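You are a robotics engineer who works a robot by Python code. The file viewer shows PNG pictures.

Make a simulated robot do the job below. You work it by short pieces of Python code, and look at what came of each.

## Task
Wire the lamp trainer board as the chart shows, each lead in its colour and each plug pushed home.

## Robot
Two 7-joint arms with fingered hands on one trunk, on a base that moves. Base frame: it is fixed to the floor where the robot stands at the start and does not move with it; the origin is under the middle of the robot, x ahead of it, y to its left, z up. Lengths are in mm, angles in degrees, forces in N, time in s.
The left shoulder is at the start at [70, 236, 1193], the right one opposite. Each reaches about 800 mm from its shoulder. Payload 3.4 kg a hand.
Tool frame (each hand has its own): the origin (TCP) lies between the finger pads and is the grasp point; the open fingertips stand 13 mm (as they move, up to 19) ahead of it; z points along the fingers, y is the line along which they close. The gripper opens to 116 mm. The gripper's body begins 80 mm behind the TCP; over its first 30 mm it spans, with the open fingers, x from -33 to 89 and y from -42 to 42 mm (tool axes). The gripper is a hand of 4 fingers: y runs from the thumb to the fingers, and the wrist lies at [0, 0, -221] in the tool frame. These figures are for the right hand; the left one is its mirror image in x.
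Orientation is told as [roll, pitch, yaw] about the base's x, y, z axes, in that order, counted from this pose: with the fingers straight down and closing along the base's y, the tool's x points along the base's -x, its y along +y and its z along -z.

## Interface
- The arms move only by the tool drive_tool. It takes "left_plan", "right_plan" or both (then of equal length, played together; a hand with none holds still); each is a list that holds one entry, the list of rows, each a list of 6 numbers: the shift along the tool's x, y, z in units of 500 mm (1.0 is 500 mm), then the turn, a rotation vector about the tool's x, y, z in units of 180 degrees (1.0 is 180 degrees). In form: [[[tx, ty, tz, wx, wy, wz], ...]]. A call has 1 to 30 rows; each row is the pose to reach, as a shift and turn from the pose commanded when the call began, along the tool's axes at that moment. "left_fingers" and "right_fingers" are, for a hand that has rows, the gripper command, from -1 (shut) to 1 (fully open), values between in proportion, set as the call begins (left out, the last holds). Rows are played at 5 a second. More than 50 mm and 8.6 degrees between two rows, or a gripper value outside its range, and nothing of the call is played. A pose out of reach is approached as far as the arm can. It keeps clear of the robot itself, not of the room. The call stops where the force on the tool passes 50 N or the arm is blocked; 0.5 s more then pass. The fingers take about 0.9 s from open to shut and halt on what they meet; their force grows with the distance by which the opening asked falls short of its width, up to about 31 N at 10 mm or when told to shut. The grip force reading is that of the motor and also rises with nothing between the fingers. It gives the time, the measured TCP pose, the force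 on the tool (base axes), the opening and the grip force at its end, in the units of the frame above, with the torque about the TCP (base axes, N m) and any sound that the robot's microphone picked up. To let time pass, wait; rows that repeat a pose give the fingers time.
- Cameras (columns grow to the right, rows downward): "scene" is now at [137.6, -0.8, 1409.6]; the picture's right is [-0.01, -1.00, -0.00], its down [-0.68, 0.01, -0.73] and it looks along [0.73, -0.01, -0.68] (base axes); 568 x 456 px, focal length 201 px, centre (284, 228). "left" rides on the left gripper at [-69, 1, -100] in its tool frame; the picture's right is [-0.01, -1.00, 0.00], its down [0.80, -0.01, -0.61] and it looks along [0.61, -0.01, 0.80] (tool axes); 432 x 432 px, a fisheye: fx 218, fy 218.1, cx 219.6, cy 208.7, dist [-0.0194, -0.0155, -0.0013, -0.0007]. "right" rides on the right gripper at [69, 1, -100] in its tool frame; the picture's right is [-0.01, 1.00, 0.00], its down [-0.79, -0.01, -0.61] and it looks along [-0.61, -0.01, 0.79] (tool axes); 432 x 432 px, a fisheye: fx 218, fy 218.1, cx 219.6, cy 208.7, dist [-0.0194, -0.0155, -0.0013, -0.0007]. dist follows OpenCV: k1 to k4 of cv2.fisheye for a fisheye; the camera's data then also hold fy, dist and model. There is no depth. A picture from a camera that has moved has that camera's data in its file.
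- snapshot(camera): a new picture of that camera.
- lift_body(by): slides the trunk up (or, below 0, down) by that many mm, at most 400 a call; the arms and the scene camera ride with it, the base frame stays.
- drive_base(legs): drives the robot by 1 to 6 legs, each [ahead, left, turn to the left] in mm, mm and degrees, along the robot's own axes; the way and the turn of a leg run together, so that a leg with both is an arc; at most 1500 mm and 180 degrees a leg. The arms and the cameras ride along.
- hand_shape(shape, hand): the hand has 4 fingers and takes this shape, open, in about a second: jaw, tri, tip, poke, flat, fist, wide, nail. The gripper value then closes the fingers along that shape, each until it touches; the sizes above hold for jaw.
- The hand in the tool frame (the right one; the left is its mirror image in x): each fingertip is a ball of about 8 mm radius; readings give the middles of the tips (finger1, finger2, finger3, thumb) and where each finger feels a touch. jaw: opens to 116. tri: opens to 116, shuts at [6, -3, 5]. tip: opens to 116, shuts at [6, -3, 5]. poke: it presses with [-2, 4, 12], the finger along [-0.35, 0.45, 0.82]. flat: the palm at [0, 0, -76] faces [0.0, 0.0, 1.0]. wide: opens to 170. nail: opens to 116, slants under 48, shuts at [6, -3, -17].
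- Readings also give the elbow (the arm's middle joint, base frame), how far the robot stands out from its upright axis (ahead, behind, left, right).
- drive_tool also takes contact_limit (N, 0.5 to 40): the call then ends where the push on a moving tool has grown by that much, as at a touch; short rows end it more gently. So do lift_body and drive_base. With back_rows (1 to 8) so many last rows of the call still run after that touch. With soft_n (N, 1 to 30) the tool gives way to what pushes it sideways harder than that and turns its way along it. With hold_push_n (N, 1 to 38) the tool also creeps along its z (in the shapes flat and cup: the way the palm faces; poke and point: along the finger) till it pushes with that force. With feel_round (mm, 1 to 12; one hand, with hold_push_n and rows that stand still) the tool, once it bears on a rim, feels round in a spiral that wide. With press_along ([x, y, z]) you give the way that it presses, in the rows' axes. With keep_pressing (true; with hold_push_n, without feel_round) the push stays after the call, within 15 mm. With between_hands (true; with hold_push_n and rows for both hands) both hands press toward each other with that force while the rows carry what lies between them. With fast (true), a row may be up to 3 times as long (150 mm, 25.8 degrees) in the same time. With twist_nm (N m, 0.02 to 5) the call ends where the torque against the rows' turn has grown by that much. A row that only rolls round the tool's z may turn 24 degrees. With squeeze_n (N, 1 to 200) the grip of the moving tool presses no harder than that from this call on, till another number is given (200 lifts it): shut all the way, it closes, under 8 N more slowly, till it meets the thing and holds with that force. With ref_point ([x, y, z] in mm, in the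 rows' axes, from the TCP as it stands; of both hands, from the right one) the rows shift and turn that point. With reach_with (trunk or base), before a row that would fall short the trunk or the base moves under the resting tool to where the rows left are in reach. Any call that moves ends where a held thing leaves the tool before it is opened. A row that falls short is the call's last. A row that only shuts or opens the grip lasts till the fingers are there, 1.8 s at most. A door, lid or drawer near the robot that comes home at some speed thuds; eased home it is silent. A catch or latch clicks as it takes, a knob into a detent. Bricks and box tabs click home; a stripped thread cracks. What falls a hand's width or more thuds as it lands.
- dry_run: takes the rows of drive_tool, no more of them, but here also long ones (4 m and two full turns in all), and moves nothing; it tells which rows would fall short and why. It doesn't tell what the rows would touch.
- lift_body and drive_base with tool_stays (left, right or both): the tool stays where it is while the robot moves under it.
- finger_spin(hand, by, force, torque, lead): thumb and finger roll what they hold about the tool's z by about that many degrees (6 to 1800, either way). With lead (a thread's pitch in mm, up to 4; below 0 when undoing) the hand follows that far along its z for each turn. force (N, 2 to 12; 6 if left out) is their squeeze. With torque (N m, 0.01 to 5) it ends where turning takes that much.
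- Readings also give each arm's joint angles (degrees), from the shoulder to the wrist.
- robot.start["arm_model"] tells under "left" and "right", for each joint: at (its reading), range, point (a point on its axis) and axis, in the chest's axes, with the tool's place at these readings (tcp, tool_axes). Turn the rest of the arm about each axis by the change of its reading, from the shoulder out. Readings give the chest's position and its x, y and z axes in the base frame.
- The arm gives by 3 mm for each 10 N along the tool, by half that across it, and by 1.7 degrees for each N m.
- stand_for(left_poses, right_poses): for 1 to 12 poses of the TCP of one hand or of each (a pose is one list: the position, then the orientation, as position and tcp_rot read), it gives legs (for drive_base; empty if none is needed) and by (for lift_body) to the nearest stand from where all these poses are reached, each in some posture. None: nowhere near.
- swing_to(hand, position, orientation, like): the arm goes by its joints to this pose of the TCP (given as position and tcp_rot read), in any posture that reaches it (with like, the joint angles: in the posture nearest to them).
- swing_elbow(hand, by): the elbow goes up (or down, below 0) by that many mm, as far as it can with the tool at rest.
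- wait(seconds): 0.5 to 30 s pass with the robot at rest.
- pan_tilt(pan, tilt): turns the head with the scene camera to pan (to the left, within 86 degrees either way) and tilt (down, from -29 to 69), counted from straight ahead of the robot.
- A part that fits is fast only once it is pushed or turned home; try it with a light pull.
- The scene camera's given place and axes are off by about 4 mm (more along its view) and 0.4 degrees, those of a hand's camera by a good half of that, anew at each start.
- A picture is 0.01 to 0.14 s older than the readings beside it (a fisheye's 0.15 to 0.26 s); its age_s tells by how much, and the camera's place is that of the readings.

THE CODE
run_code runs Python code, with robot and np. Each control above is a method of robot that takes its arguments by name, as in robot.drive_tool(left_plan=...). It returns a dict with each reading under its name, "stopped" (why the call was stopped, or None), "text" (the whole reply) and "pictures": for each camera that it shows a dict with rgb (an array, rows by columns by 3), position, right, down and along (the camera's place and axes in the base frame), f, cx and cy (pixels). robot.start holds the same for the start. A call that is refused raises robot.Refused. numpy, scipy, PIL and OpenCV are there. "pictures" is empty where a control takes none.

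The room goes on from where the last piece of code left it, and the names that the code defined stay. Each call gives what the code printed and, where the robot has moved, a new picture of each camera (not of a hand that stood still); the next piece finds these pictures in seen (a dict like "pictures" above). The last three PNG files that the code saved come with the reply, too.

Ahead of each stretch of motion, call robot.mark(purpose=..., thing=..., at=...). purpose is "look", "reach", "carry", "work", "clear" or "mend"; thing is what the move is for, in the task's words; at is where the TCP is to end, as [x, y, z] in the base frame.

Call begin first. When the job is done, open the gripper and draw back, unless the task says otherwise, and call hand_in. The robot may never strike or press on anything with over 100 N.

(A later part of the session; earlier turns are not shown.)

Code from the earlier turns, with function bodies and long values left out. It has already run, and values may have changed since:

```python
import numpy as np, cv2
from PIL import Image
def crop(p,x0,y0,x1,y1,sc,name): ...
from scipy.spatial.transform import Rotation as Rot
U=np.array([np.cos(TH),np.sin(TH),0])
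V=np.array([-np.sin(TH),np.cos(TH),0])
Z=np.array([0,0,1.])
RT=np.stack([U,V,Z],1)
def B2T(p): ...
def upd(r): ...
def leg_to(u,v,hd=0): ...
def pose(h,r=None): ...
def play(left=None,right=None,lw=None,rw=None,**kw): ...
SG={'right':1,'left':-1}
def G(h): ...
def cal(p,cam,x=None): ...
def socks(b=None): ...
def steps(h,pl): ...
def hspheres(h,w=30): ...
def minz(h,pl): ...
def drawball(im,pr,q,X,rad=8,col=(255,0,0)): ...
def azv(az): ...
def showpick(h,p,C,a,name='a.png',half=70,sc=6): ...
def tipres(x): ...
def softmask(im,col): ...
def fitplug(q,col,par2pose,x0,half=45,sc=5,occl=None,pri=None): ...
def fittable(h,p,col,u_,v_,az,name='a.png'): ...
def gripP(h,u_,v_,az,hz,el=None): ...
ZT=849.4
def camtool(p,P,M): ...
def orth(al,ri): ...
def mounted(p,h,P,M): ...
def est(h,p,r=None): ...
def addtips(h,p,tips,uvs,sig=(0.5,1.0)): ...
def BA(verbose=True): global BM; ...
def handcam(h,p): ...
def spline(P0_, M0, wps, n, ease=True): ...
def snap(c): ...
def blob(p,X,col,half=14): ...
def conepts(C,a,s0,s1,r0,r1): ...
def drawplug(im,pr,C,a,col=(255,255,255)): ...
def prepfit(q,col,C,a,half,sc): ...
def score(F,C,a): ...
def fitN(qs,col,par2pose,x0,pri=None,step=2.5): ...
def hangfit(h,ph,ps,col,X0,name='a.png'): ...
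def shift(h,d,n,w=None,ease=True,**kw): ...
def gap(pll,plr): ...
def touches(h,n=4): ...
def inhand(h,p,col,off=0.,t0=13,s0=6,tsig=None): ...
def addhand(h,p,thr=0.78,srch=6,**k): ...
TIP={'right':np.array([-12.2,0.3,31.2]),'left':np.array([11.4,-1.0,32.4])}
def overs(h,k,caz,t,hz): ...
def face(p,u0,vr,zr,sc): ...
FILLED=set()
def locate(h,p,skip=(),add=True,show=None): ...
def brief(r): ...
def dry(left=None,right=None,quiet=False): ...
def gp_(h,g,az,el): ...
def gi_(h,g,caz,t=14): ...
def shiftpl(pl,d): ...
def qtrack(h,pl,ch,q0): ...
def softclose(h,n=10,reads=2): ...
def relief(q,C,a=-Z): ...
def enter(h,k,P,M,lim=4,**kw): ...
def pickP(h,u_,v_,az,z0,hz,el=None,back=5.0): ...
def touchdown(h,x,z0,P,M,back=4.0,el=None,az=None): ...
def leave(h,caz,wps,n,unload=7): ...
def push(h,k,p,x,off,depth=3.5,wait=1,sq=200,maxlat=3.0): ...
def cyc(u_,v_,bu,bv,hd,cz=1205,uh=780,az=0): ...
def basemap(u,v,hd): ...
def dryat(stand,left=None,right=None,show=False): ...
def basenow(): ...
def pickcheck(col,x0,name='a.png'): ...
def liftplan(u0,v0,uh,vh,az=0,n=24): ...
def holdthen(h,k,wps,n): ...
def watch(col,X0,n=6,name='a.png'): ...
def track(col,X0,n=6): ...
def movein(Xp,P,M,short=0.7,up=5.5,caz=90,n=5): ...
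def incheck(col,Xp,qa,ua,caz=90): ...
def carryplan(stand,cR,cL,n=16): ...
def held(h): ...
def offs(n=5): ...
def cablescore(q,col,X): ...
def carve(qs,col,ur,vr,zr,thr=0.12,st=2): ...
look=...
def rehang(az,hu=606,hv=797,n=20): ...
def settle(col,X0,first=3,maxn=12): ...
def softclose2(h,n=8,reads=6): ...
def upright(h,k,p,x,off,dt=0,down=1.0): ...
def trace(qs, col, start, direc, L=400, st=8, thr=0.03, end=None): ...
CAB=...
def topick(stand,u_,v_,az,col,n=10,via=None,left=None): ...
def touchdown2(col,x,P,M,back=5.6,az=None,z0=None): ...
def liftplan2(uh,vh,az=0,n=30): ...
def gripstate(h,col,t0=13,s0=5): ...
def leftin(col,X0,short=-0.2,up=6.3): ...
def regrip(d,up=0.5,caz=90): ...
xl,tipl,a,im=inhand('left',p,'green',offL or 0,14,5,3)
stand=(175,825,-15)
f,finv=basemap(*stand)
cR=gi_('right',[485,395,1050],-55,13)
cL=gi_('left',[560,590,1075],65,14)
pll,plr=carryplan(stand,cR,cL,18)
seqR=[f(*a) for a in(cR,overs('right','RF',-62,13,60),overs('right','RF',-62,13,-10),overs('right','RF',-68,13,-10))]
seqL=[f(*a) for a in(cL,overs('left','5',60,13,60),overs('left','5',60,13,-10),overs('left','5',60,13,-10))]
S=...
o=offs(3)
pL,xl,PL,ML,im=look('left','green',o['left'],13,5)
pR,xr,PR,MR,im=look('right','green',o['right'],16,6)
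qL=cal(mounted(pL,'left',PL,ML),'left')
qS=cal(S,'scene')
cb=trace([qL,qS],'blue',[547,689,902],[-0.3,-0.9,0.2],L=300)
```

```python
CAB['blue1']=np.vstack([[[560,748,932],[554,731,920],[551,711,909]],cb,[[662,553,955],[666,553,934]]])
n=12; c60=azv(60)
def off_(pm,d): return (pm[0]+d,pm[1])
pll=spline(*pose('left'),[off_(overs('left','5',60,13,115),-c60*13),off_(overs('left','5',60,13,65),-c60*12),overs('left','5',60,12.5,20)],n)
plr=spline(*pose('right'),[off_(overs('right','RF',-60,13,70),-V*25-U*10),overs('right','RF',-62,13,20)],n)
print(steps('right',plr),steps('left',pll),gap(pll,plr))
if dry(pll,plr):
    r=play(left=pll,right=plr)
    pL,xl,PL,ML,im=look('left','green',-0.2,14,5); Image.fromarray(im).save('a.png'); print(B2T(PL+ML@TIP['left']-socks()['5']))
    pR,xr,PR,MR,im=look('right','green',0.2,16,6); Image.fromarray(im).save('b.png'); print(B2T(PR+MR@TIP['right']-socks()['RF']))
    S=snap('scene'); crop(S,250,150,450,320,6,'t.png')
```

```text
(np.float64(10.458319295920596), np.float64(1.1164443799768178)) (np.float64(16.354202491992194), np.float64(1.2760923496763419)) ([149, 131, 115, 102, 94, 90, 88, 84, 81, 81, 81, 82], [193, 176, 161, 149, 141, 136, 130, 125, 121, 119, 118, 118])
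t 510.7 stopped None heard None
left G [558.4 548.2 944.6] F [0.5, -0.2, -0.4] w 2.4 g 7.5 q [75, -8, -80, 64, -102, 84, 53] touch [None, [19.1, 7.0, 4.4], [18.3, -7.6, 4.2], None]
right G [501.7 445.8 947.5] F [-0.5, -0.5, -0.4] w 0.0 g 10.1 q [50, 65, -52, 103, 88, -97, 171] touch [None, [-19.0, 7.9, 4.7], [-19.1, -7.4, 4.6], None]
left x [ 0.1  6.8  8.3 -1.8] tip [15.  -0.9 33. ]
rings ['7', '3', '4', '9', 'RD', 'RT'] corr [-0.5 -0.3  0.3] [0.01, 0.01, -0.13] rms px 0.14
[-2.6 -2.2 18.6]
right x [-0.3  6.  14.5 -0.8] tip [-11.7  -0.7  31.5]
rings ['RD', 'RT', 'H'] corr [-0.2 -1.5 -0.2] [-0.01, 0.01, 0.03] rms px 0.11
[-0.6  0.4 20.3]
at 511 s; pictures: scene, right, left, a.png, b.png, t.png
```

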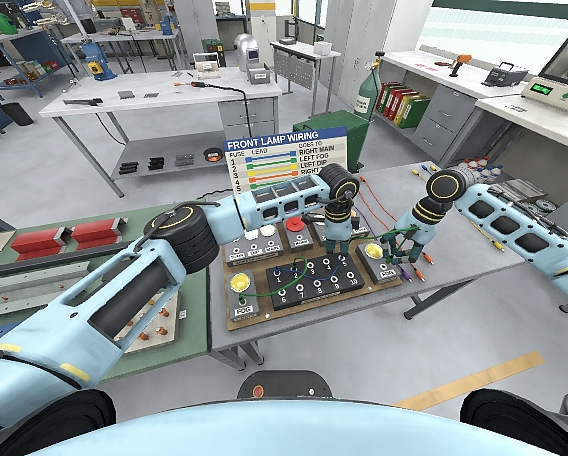

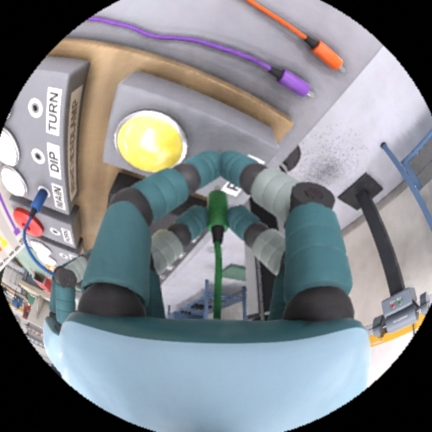

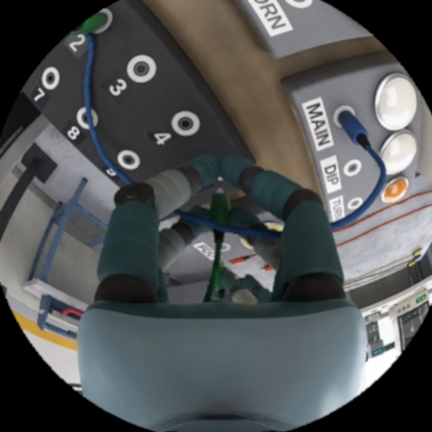

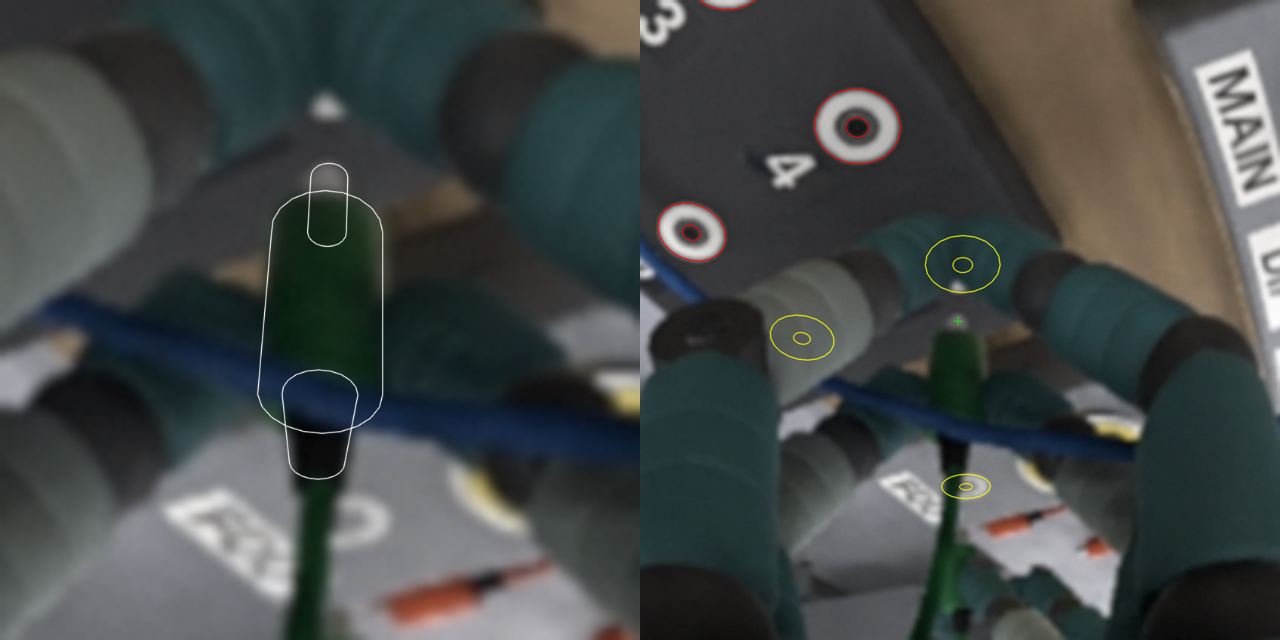

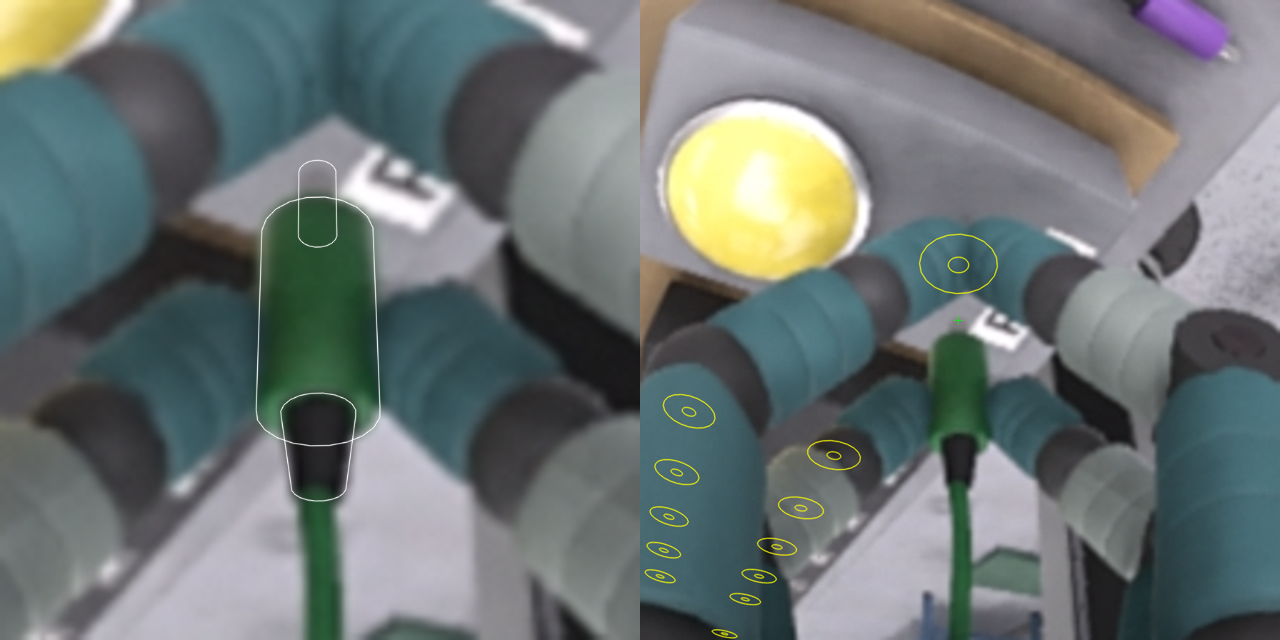

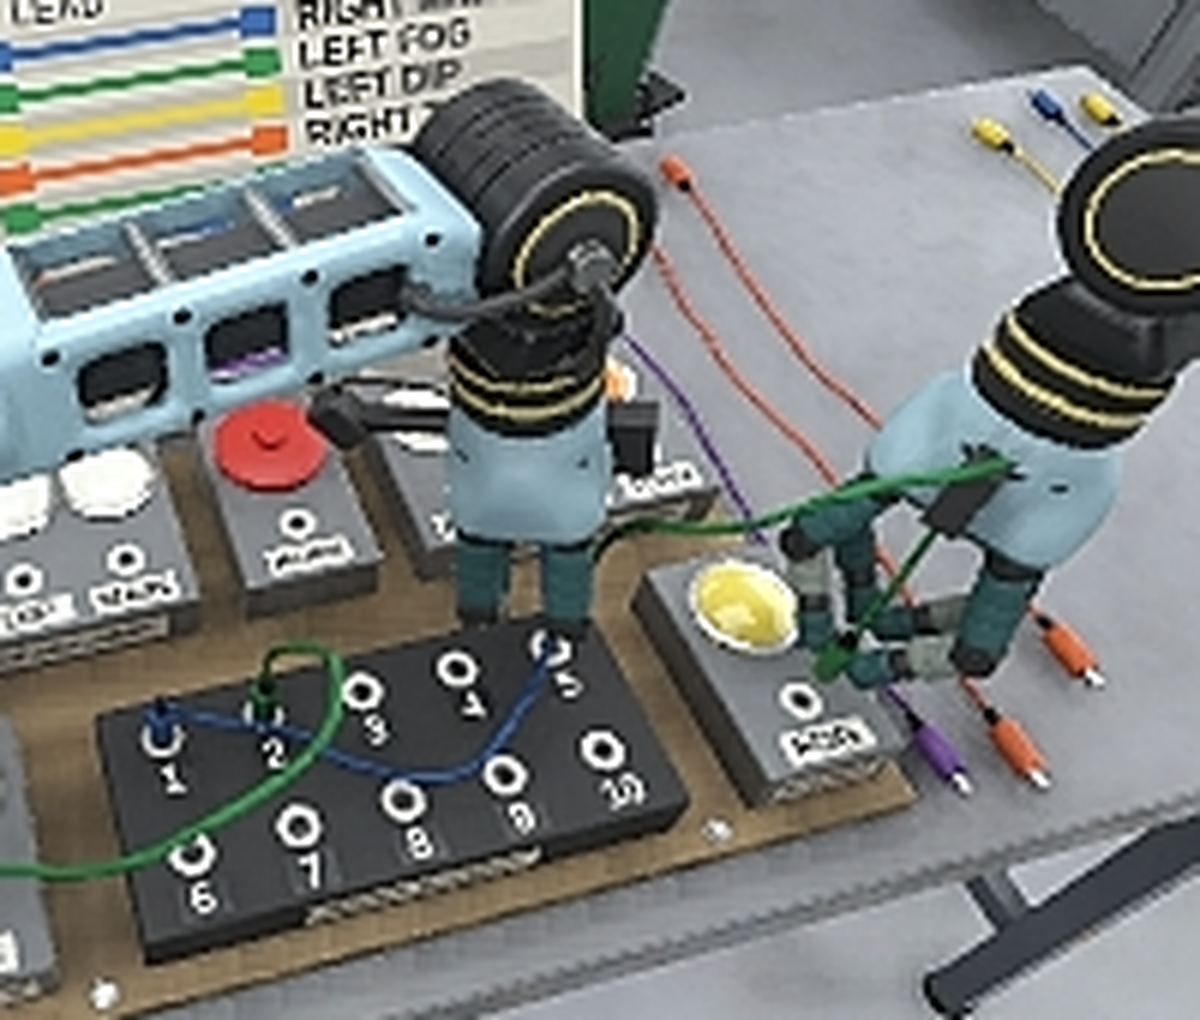

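```python
TIP['left']=np.array([12.3,0.0,31.0]); xl=np.array([0,5.2,15,0])
def enter2(h,k,col,P,M,off=0,t0=14,s0=5,refit=True,**kw):
    p,e=enter(h,k,P,M,**kw); x=None
    if refit:
        x,tip,a,im=inhand(h,p,col,off,t0,s0,4); TIP[h]=tip
    P,M=locate(h,p,add=False); print('x',x,'tip-socket',B2T(P+M@TIP[h]-socks()[k]),'t',round(float(np.degrees(np.arccos(-M[2,2]))),1),'G',B2T(P+M@G(h)))
    crop(p,160,140,280,270,6,'a.png'); return p,x,e
pR,xr,e=enter2('right','RF','green',PR,MR,0.2,14,6)
```

```text
t 513.1 stopped stopped in row 9 (right hand): the force on the tool changed by as much as was asked; the commanded pose now lies on the row's line, as far along as the tool got heard None
left G [558.4 547.9 944.4] F [-0.2, 0.4, 0.0] w 2.4 g 8.0 q [75, -8, -80, 63, -102, 84, 53] touch [None, [19.5, 7.5, 4.0], [18.9, -7.0, 4.1], None]
right G [504.2 444.2 923.9] F [-1.1, 0.2, -0.9] w 0.0 g 10.2 q [48, 64, -53, 102, 86, -94, 170] touch [None, [-18.6, 6.4, 5.2], [-19.2, -5.9, 4.3], None]
rings ['RD', 'RT', 'H'] corr [-0.6 -0.8 -0. ] [-0.0, 0.0, 0.05] rms px 0.1
tip - socket [ 1.   0.3 -3.8]
rings ['RD', 'RT', 'H'] corr [-0.6 -0.8 -0. ] [-0.0, 0.0, 0.05] rms px 0.1
x [-0.3  5.4 15.2  2.4] tip-socket [-0.2 -0.7 -3.2] t 13.3 G [503.4 443.5 923.7]
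at 513 s; pictures: scene, right, a.png
```

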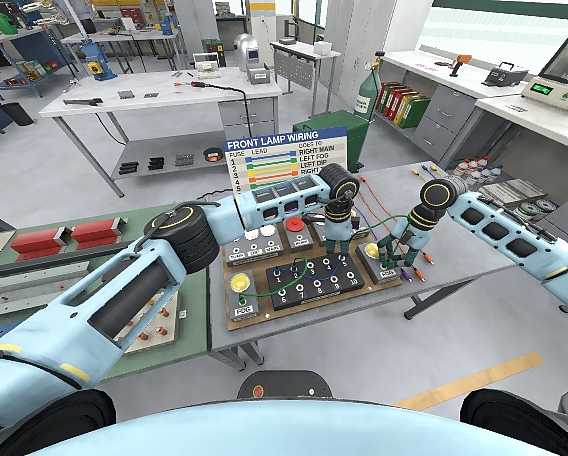

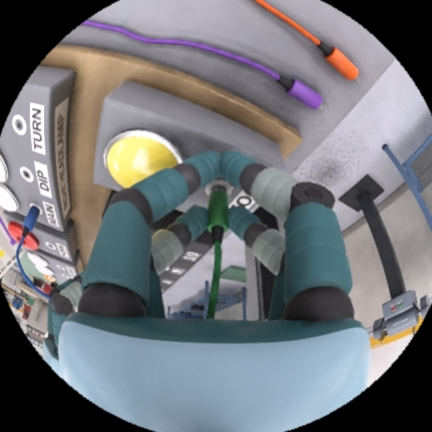

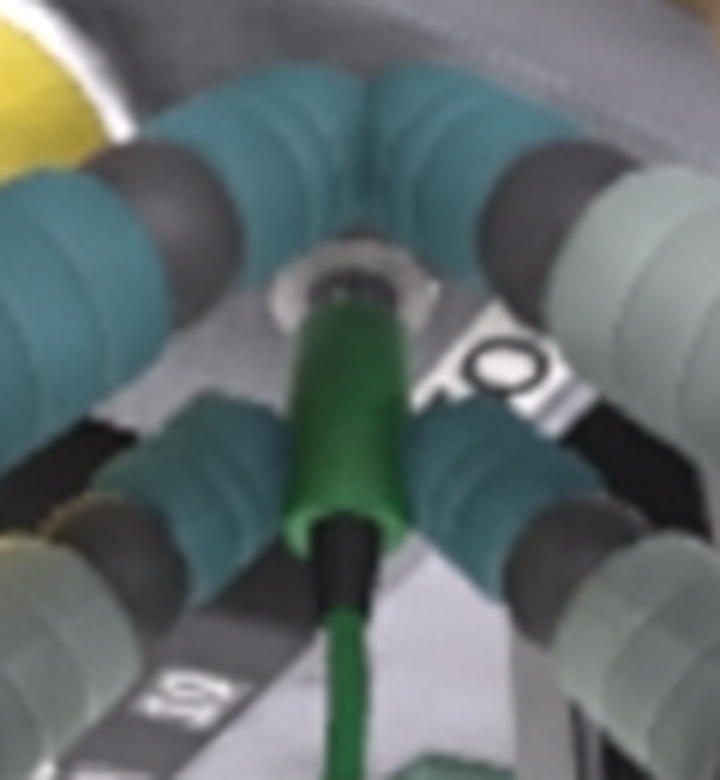

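```python
def push2(h,k,p,x,off,depth=3.2,dt=0,sq=200,maxlat=3.0,extra=7):
    P,M=locate(h,p,add=False); sg=SG[h]
    gt=np.array([-19.*sg+sg*off,x[0],4.3]); e=(P+M@gt-socks()[k])*[1,1,0]; n_=np.linalg.norm(e); lat=-e*min(1,maxlat/max(n_,1e-6)); print('grip off axis',B2T(e))
    P0_,M0=pose(h); g0=P0_+M0@gt; d=10-depth+extra
    def pm(a,dz):
        m=M0@Rot.from_rotvec([0,sg*np.radians(dt*a),0]).as_matrix(); return g0+lat*a-Z*dz-m@gt,m
    pl=[pm(0.7,0)]+[pm(1,a) for a in np.linspace(0,d,8)[1:]]
    r=play(**{h:pl},contact_limit=17,**{h+'_fingers':-1},squeeze_n=sq); print('down',round(float((g0-pose(h)[0]-pose(h)[1]@gt)[2]),1))
    p=snap(h); P,M=locate(h,p,add=False); e=B2T(P+M@TIP[h]-socks()[k]); print('tip - socket',e); crop(p,160,140,280,270,6,'a.png')
    if r.get('heard') and 'snap' in r['heard']: FILLED.add(k); print('SNAP',k)
    return p,e
pR,e=push2('right','RF',pR,xr,0.2,3.2,dt=2)
```

```text
rings ['RD', 'RT', 'H'] corr [-0.6 -0.8 -0. ] [-0.0, 0.0, 0.05] rms px 0.1
grip off axis [0.3 0.7 0. ]
t 515.0 stopped None heard snap
left G [558.6 548.9 946.1] F [-1.1, -0.5, 0.5] w 2.4 g 7.6 q [75, -8, -80, 63, -102, 84, 53] touch [None, [18.8, 7.0, 4.3], [18.7, -6.7, 4.9], None]
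right G [503.2 443.3 917.1] F [-1.7, -0.7, 14.9] w 0.6 g 31.6 q [48, 64, -53, 102, 84, -93, 171] touch [None, [-18.9, 6.9, 3.9], [-18.8, -7.4, 3.5], None]
down 6.8
rings ['RD', 'RT', 'H'] corr [ 0.6 -1.2 -0. ] [-0.04, 0.01, 0.01] rms px 0.09
tip - socket [ 0.5 -2.1 -9.9]
SNAP RF
at 515 s; pictures: scene, right, a.png
```

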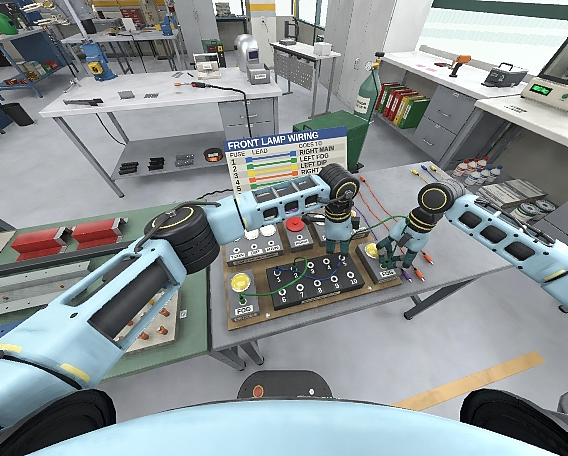

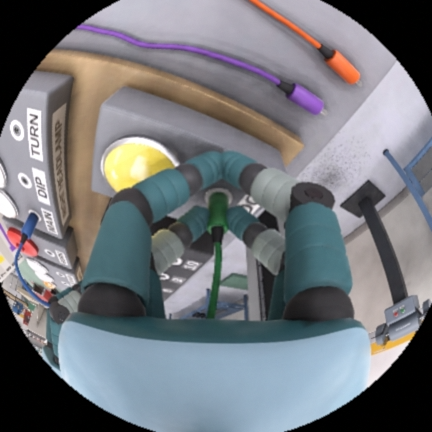

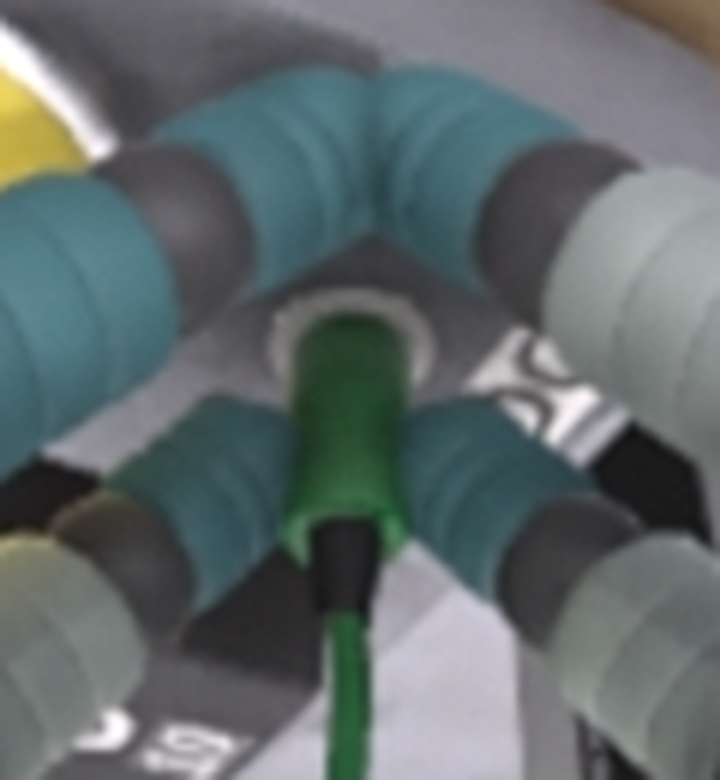

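```python
pL=snap('left'); PL,ML=locate('left',pL,add=False,show='t.png'); print(B2T(PL+ML@TIP['left']-socks()['5']))
pL,_,e=enter2('left','5','green',PL,ML,0,14,5,refit=False)
```

```text
rings ['7', '3', '4', '9', 'RD'] corr [-0.4 -0.2  0. ] [0.09, 0.02, -0.03] rms px 0.14
[-2.4  1.1 20.1]
t 516.3 stopped stopped in row 4 (left hand): the held thing left the tool; the commanded pose is now the measured one heard None
left G [561.2 548.4 935.4] F [-0.2, -0.2, 0.0] w 2.4 g 8.0 q [74, -9, -81, 62, -102, 82, 52] touch [None, [19.2, 5.9, 4.0], [18.6, -6.5, 4.6], None]
right G [503.5 443.1 917.7] F [-3.3, 0.8, 4.6] w 0.6 g 31.4 q [48, 64, -53, 102, 84, -93, 170] touch [None, [-18.6, 7.4, 4.1], [-19.0, -7.5, 4.2], None]
rings ['7', '3', '4', '9', 'RD', 'RT'] corr [-1.   0.  -0.7] [0.09, 0.05, -0.12] rms px 0.11
tip - socket [-0.2  0.4  9.3]
rings ['7', '3', '4', '9', 'RD', 'RT'] corr [-1.   0.  -0.7] [0.09, 0.05, -0.12] rms px 0.11
x None tip-socket [-0.2  0.4  9.3] t 12.6 G [560.3 547.6 936.1]
at 516 s; pictures: scene, left, t.png, a.png
```

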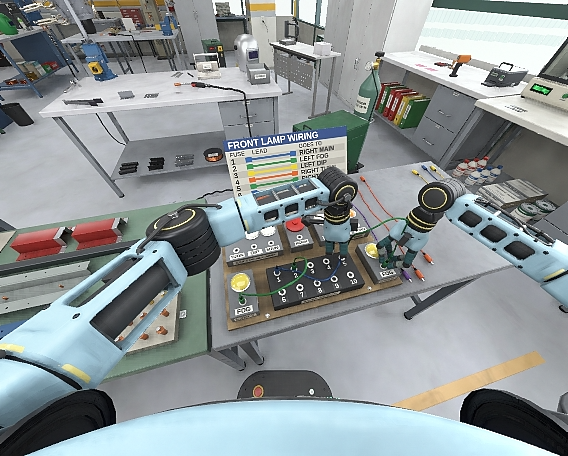

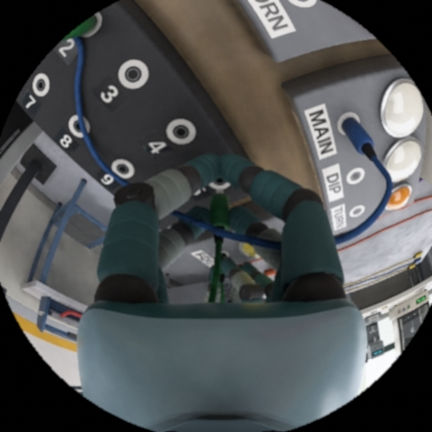

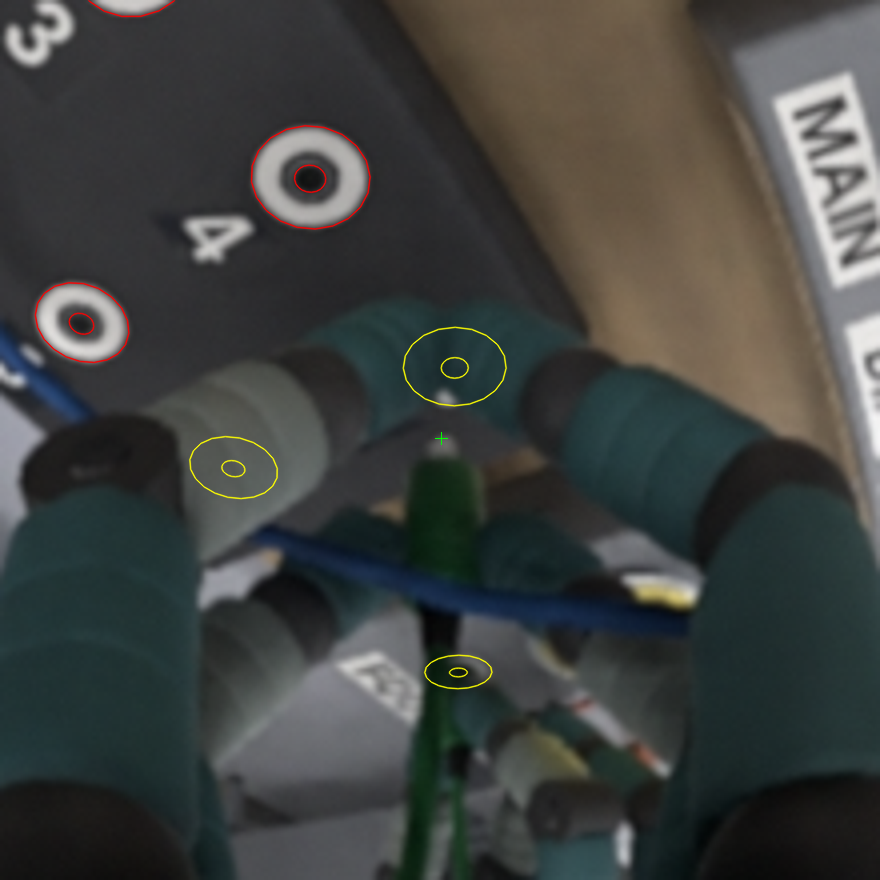

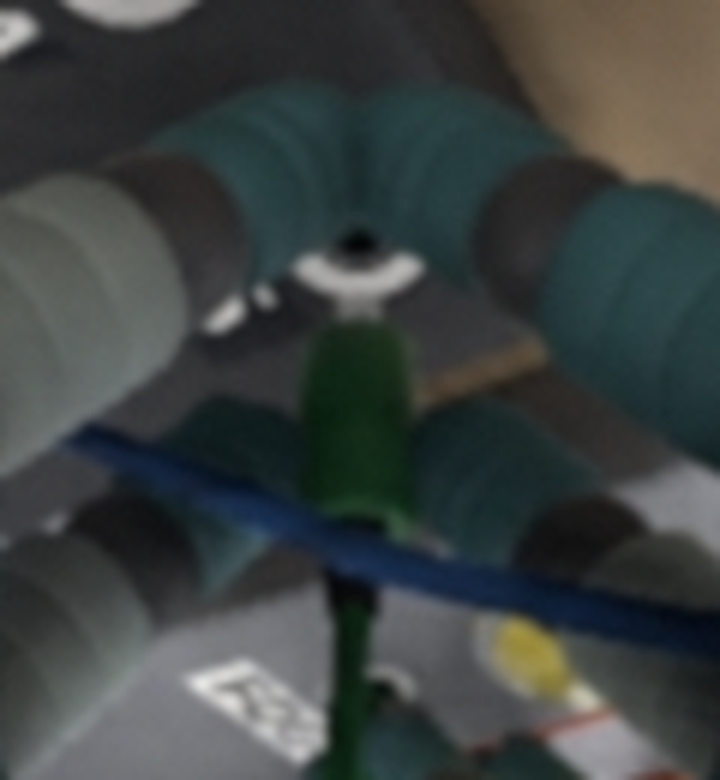

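```python
PL,ML=locate('left',pL,add=False)
pL,_,e=enter2('left','5','green',PL,ML,0,14,5,refit=False)
```

```text
rings ['7', '3', '4', '9', 'RD', 'RT'] corr [-1.   0.  -0.7] [0.09, 0.05, -0.12] rms px 0.11
t 518.5 stopped stopped in row 7 (left hand): the force on the tool changed by as much as was asked; the commanded pose now lies on the row's line, as far along as the tool got heard None
left G [560.1 547.9 924.6] F [-0.2, 0.0, 0.1] w 2.3 g 7.5 q [73, -9, -81, 61, -103, 81, 52] touch [None, [18.6, 7.8, 4.2], [18.7, -7.4, 4.3], None]
right G [503.1 443.4 917.9] F [-0.2, 0.3, 0.6] w 0.6 g 30.9 q [48, 64, -53, 103, 84, -93, 171] touch [None, [-18.5, 6.7, 4.5], [-19.1, -7.4, 3.8], None]
rings ['7', '3', '4', 'RD', 'RT'] corr [-0.6 -0.3 -0.7] [0.09, 0.03, -0.18] rms px 0.18
tip - socket [-0.7 -0.8 -2.5]
rings ['7', '3', '4', 'RD', 'RT'] corr [-0.6 -0.3 -0.7] [0.09, 0.03, -0.18] rms px 0.18
x None tip-socket [-0.7 -0.8 -2.5] t 12.6 G [559.9 546.4 924.3]
at 519 s; pictures: scene, left, a.png
```

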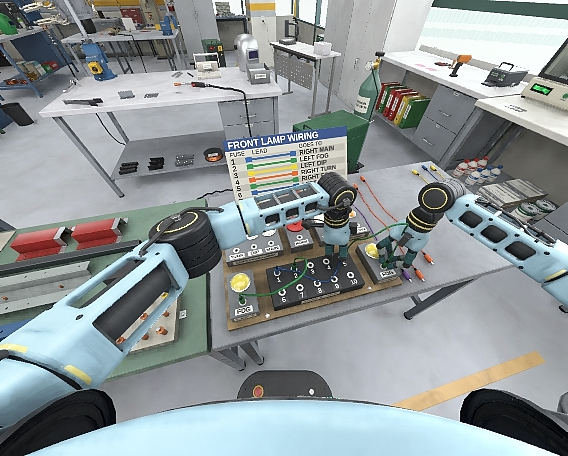

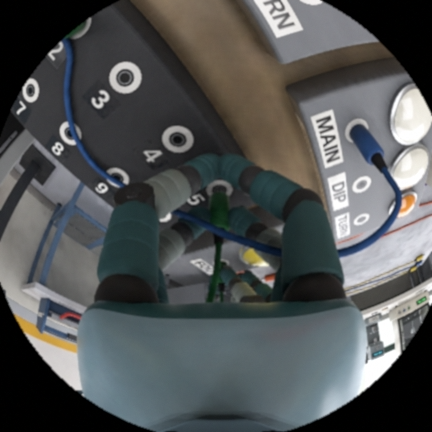

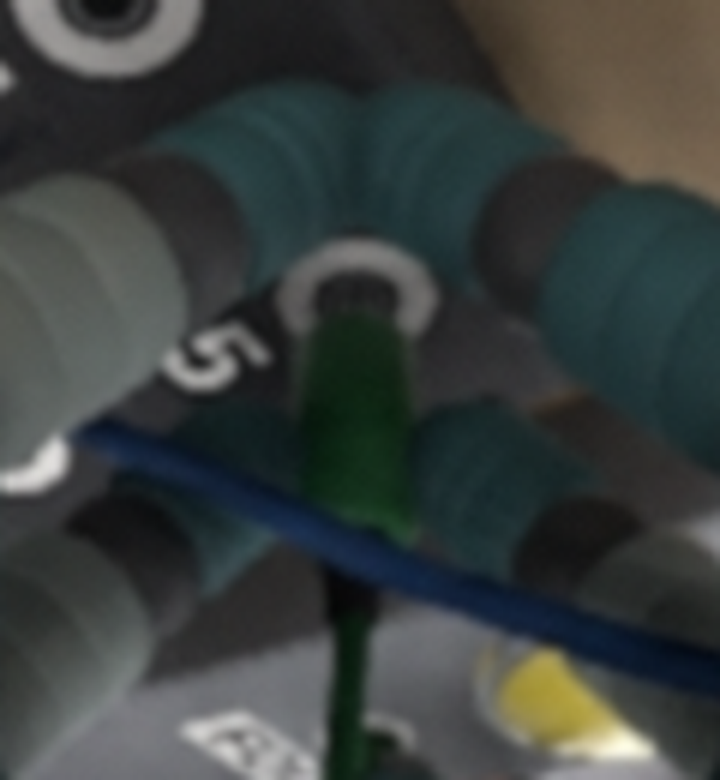

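```python
pL,e=push2('left','5',pL,xl,0.3,2.5,dt=2.5)
S=snap('scene'); crop(S,250,150,450,320,6,'t.png')
```

```text
rings ['7', '3', '4', 'RD', 'RT'] corr [-0.6 -0.3 -0.7] [0.09, 0.03, -0.18] rms px 0.18
grip off axis [-0.9 -1.2  0. ]
t 520.5 stopped None heard snap
left G [561.2 547.4 915.8] F [1.2, 1.3, 16.4] w 3.9 g 30.6 q [73, -10, -83, 59, -103, 81, 52] touch [None, [19.3, 7.6, 3.4], [19.4, -7.5, 3.3], None]
right G [503.1 443.5 917.8] F [-2.5, -1.0, 1.3] w 0.6 g 31.1 q [48, 64, -53, 102, 84, -93, 170] touch [None, [-18.4, 7.6, 4.0], [-19.2, -6.7, 3.7], None]
down 8.8
rings ['7', '3', '4', 'RD', 'RT'] corr [-0.6 -0.2 -0. ] [0.1, 0.03, -0.13] rms px 0.18
tip - socket [  0.5   1.4 -10.3]
SNAP 5
at 521 s; pictures: scene, left, a.png, t.png
```

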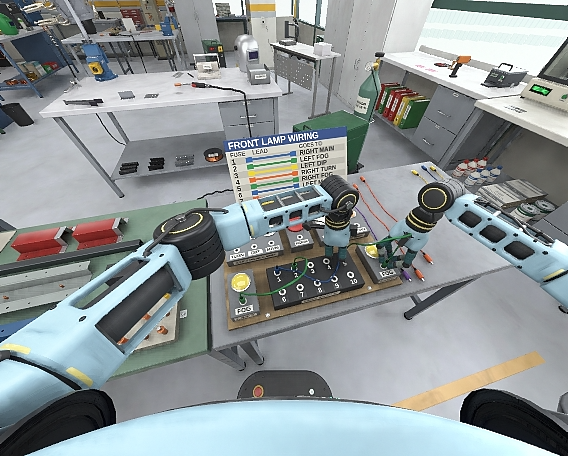

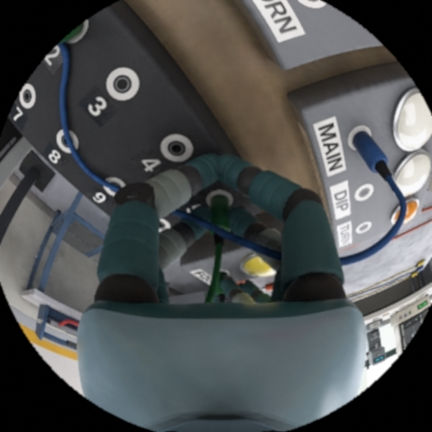

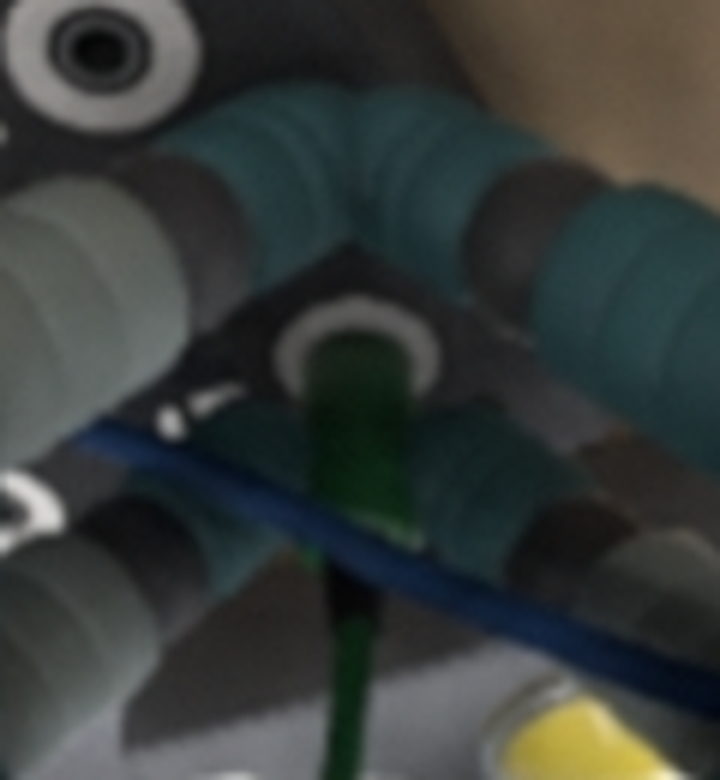

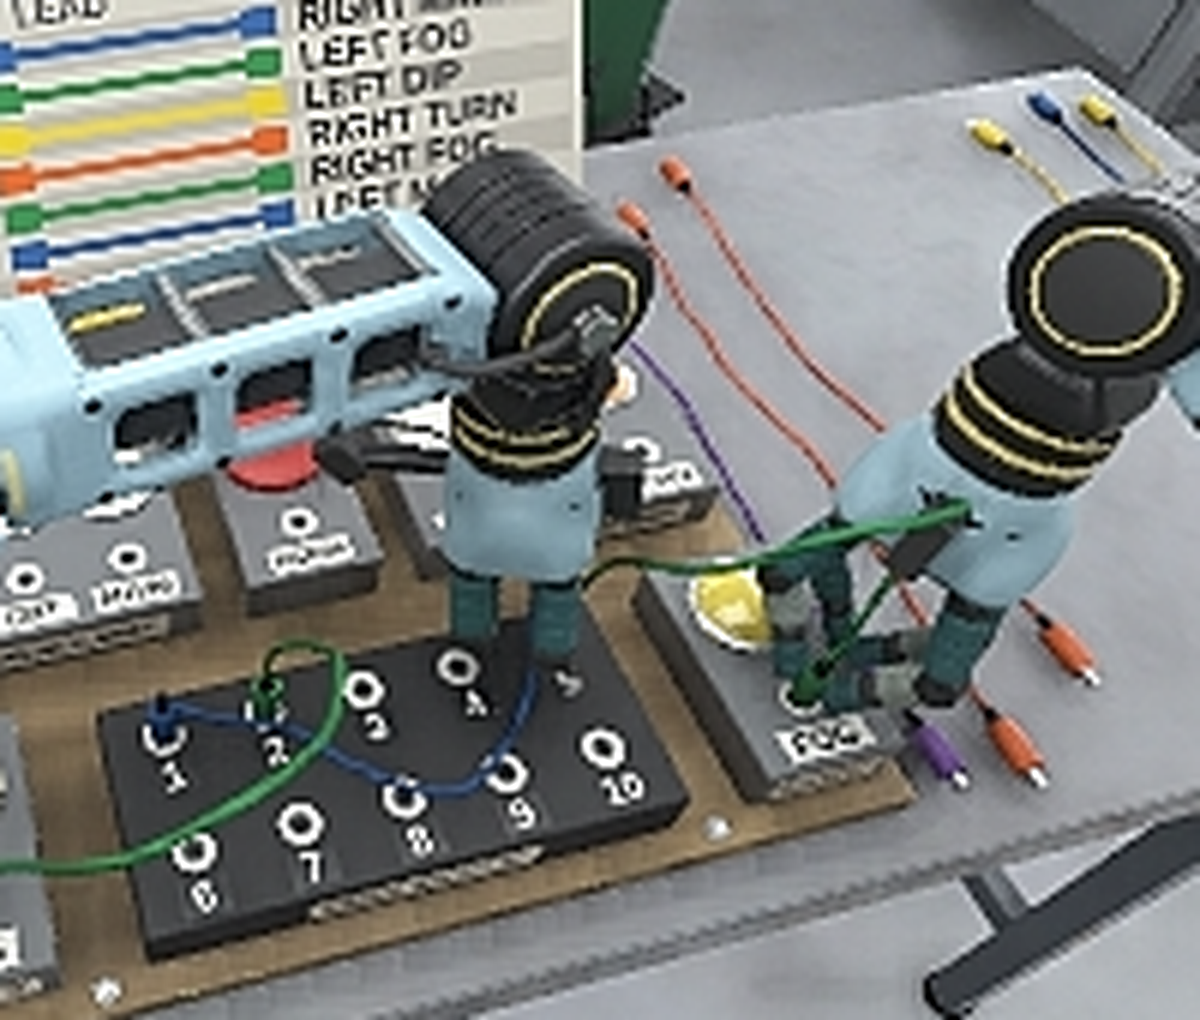

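```python
def leave_ax(h,wps,n,unload=6,L=100,out=0,caz=0):
    P,M=pose(h); a=-M[:,2]; c=azv(caz)
    pl=[(P+Z*s_,M) for s_ in(unload*.6,unload,unload+1)]
    return pl+spline(P+Z*(unload+1),M,[(P+Z*unload+a*35+c*out*0.45,M),(P+Z*unload+a*L+c*out,M)]+[(p_+Z*unload,m_) for p_,m_ in wps],n)
n=22
pll=leave_ax('left',[gi_('left',[600,640,1095],72,13),gi_('left',[620,755,1110],89)],n,unload=6,L=115)
plr=leave_ax('right',[gi_('right',[570,350,1075],-40,-15),gp_('right',[670,420,1115],0,28)],n,unload=2,L=85,out=25,caz=-62)
print(steps('right',plr),steps('left',pll),gap(pll,plr)[0])
def cabgap(h,pl,w=20):
    c_,rad=hspheres(h,w); o={}
    for k,cb in CAB.items():
        d=np.vstack([np.linspace(a,b,5) for a,b in zip(cb[:-1],cb[1:])])@RT.T
        o[k]=[round(float((np.linalg.norm((P+c_@M.T)[:,None]-d[None],axis=2)-rad[:,None]).min()-2)) for P,M in pl]
    return o
print(cabgap('left',pll))
robot.mark(purpose="clear",thing="green lead",at=list(plr[-1][0]))
print(dry(pll,plr))
```

```text
(np.float64(22.4229684838043), np.float64(5.946958074428885)) (np.float64(19.110289564424576), np.float64(2.3923697187075295)) [82, 81, 81, 88, 96, 105, 114, 122, 130, 139, 149, 162, 175, 187, 200, 213, 225, 235, 244, 253, 261, 268, 274, 278, 282]
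{'green2': [64, 65, 65, 63, 59, 58, 60, 64, 70, 77, 82, 84, 85, 88, 93, 98, 102, 107, 112, 115, 119, 124, 129, 135, 141], 'blue1': [-7, -5, -6, -6, -2, 1, -4, -2, 0, 15, 29, 44, 61, 78, 96, 112, 126, 139, 152, 165, 166, 168, 170, 172, 175]}
True
at 521 s; pictures: scene
```

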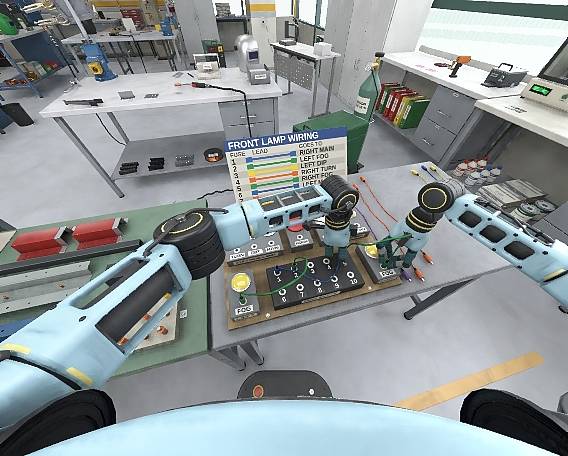

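```python
r=play(left=pll,right=plr,lw=21,rw=21)
S=snap('scene'); crop(S,210,190,430,340,6,'a.png')
```

```text
t 526.2 stopped None heard None
left G [ 620.1  755.1 1110.5] F [0.2, 0.0, -0.2] w 22.0 g 0.1 q [83, 33, -62, 104, -88, 101, 84] touch None
right G [ 670.6  420.5 1117.2] F [0.7, -0.4, -0.2] w 22.0 g 0.0 q [56, 75, -47, 121, 53, -48, 128] touch None
at 526 s; pictures: scene, right, left, a.png
```

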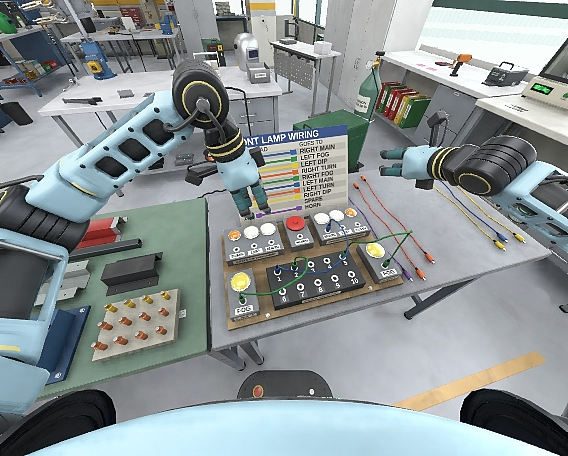

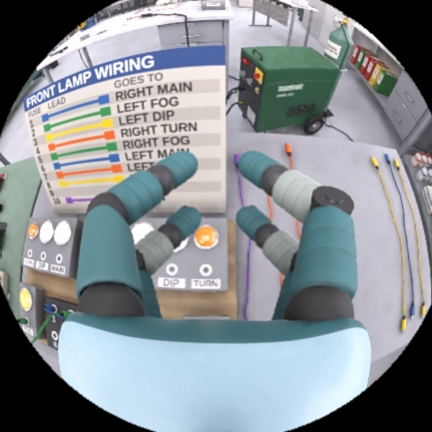

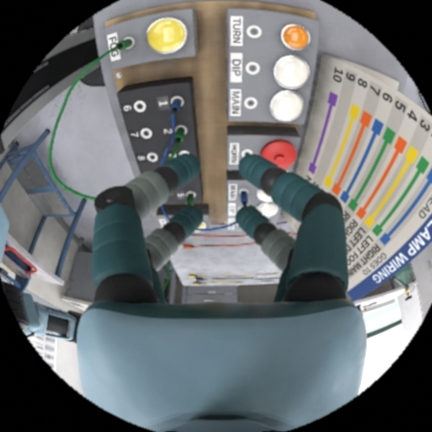

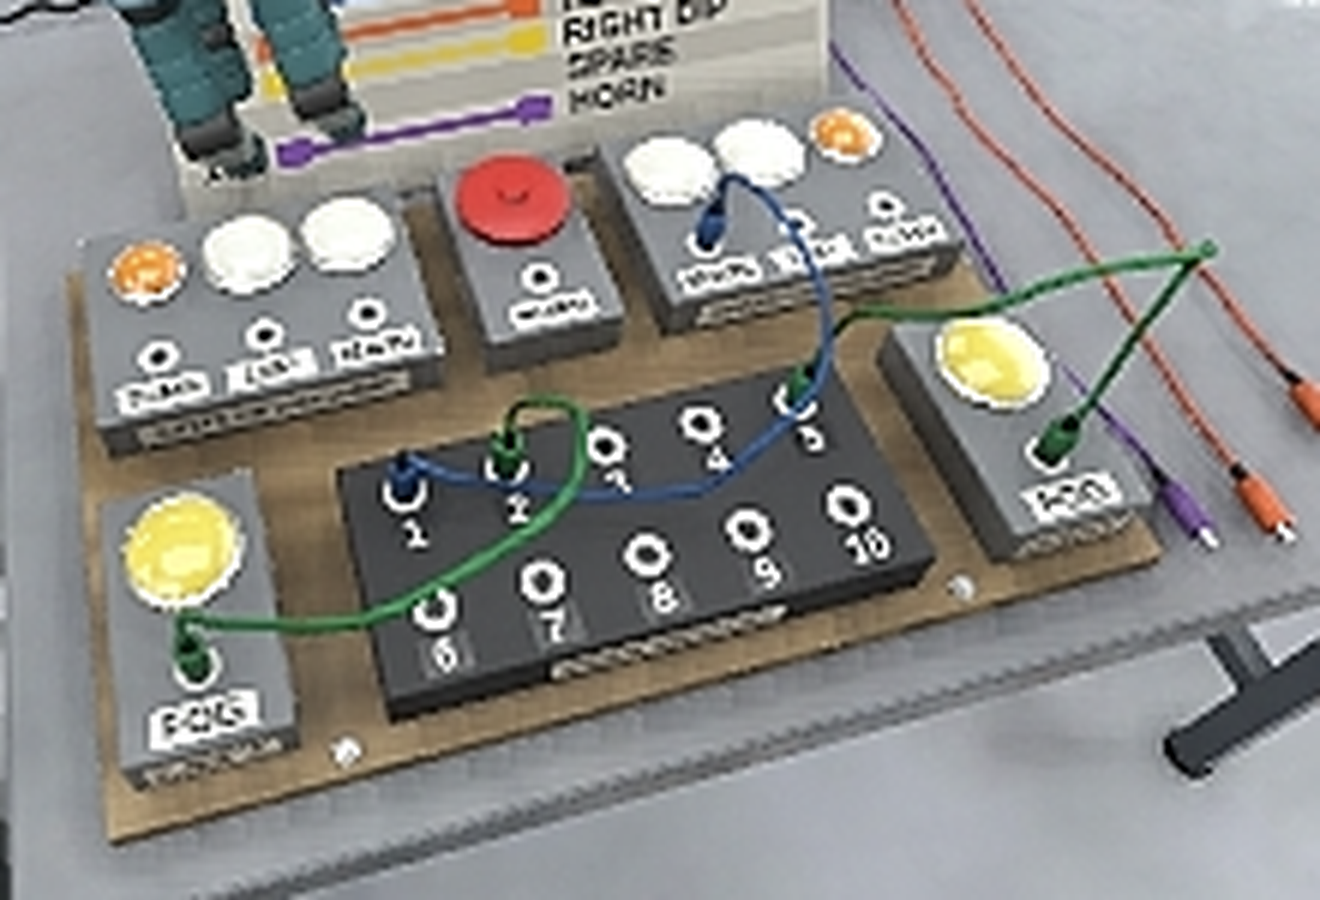

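```python
qS_prev=cal(S,'scene')
def picktest(stand,u_,v_,az,uh,vh):
    pr=[pickP('right',u_,v_,az,ZT,80,14),pickP('right',u_,v_,az,ZT,0,13),gp_('right',[u_-20,v_,1080],az,6),gp_('right',[uh,vh,1295],0,0),gp_('right',[uh,vh,1295],0,0)]
    pl=[gi_('left',[uh-90,vh+160,1080],98)]*3+[gi_('left',[uh-57,vh+35,892],90),gi_('left',[uh-57,vh,892],90)]
    return dryat(stand,pl,pr)
stand=(215,470,-5); u_,v_=904,317
if picktest(stand,u_,v_,3,760,290):
    x,P,M=topick(stand,u_,v_,3,'orange',11)
    S=snap('scene'); qS=cal(S,'scene')
    c5=trace([qS_prev,qS],'green',[503,443,934],[0,0,1],L=380); print(c5[::3].round().astype(int).tolist())
```

```text
t 529.1 stopped None heard None
left G [ 665.2  460.3 1111.7] F [-0.7, -0.1, 0.1] w 22.0 g 0.0 q [83, 33, -62, 104, -88, 102, 84] touch None
right G [ 763.9  137.3 1115.9] F [-0.5, 0.3, 0.2] w 22.0 g 0.1 q [56, 75, -47, 121, 53, -48, 128] touch None
[206.4 467.1  -5.5]
(np.float64(33.870401226204265), np.float64(1.8199988543034897)) [248, 235, 218, 199, 177, 154, 129, 104, 80, 55, 31] [259, 237, 217, 193, 166, 145, 132, 128, 133, 145, 161]
t 532.6 stopped None heard None
left G [ 664.4  462.4 1110.9] F [-0.7, -0.1, -0.3] w 22.0 g 0.0 q [83, 33, -62, 104, -88, 102, 84] touch None
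right G [899.6 315.4 890.4] F [-0.9, 0.0, 0.1] w 27.1 g 0.1 q [28, 9, -37, 72, -35, -26, 151] touch None
[905.2 316.5  -1.2] [899.6 314.8 890. ]
[[503, 443, 934], [503, 442, 958], [504, 442, 982], [505, 443, 1006], [506, 441, 1030], [506, 446, 1052], [497, 452, 1074], [489, 473, 1082], [488, 496, 1086], [490, 520, 1083], [495, 537, 1068], [505, 537, 1047], [514, 524, 1029], [524, 511, 1012], [535, 501, 994], [544, 487, 976]]
at 533 s; pictures: scene, right, left, a.png
```

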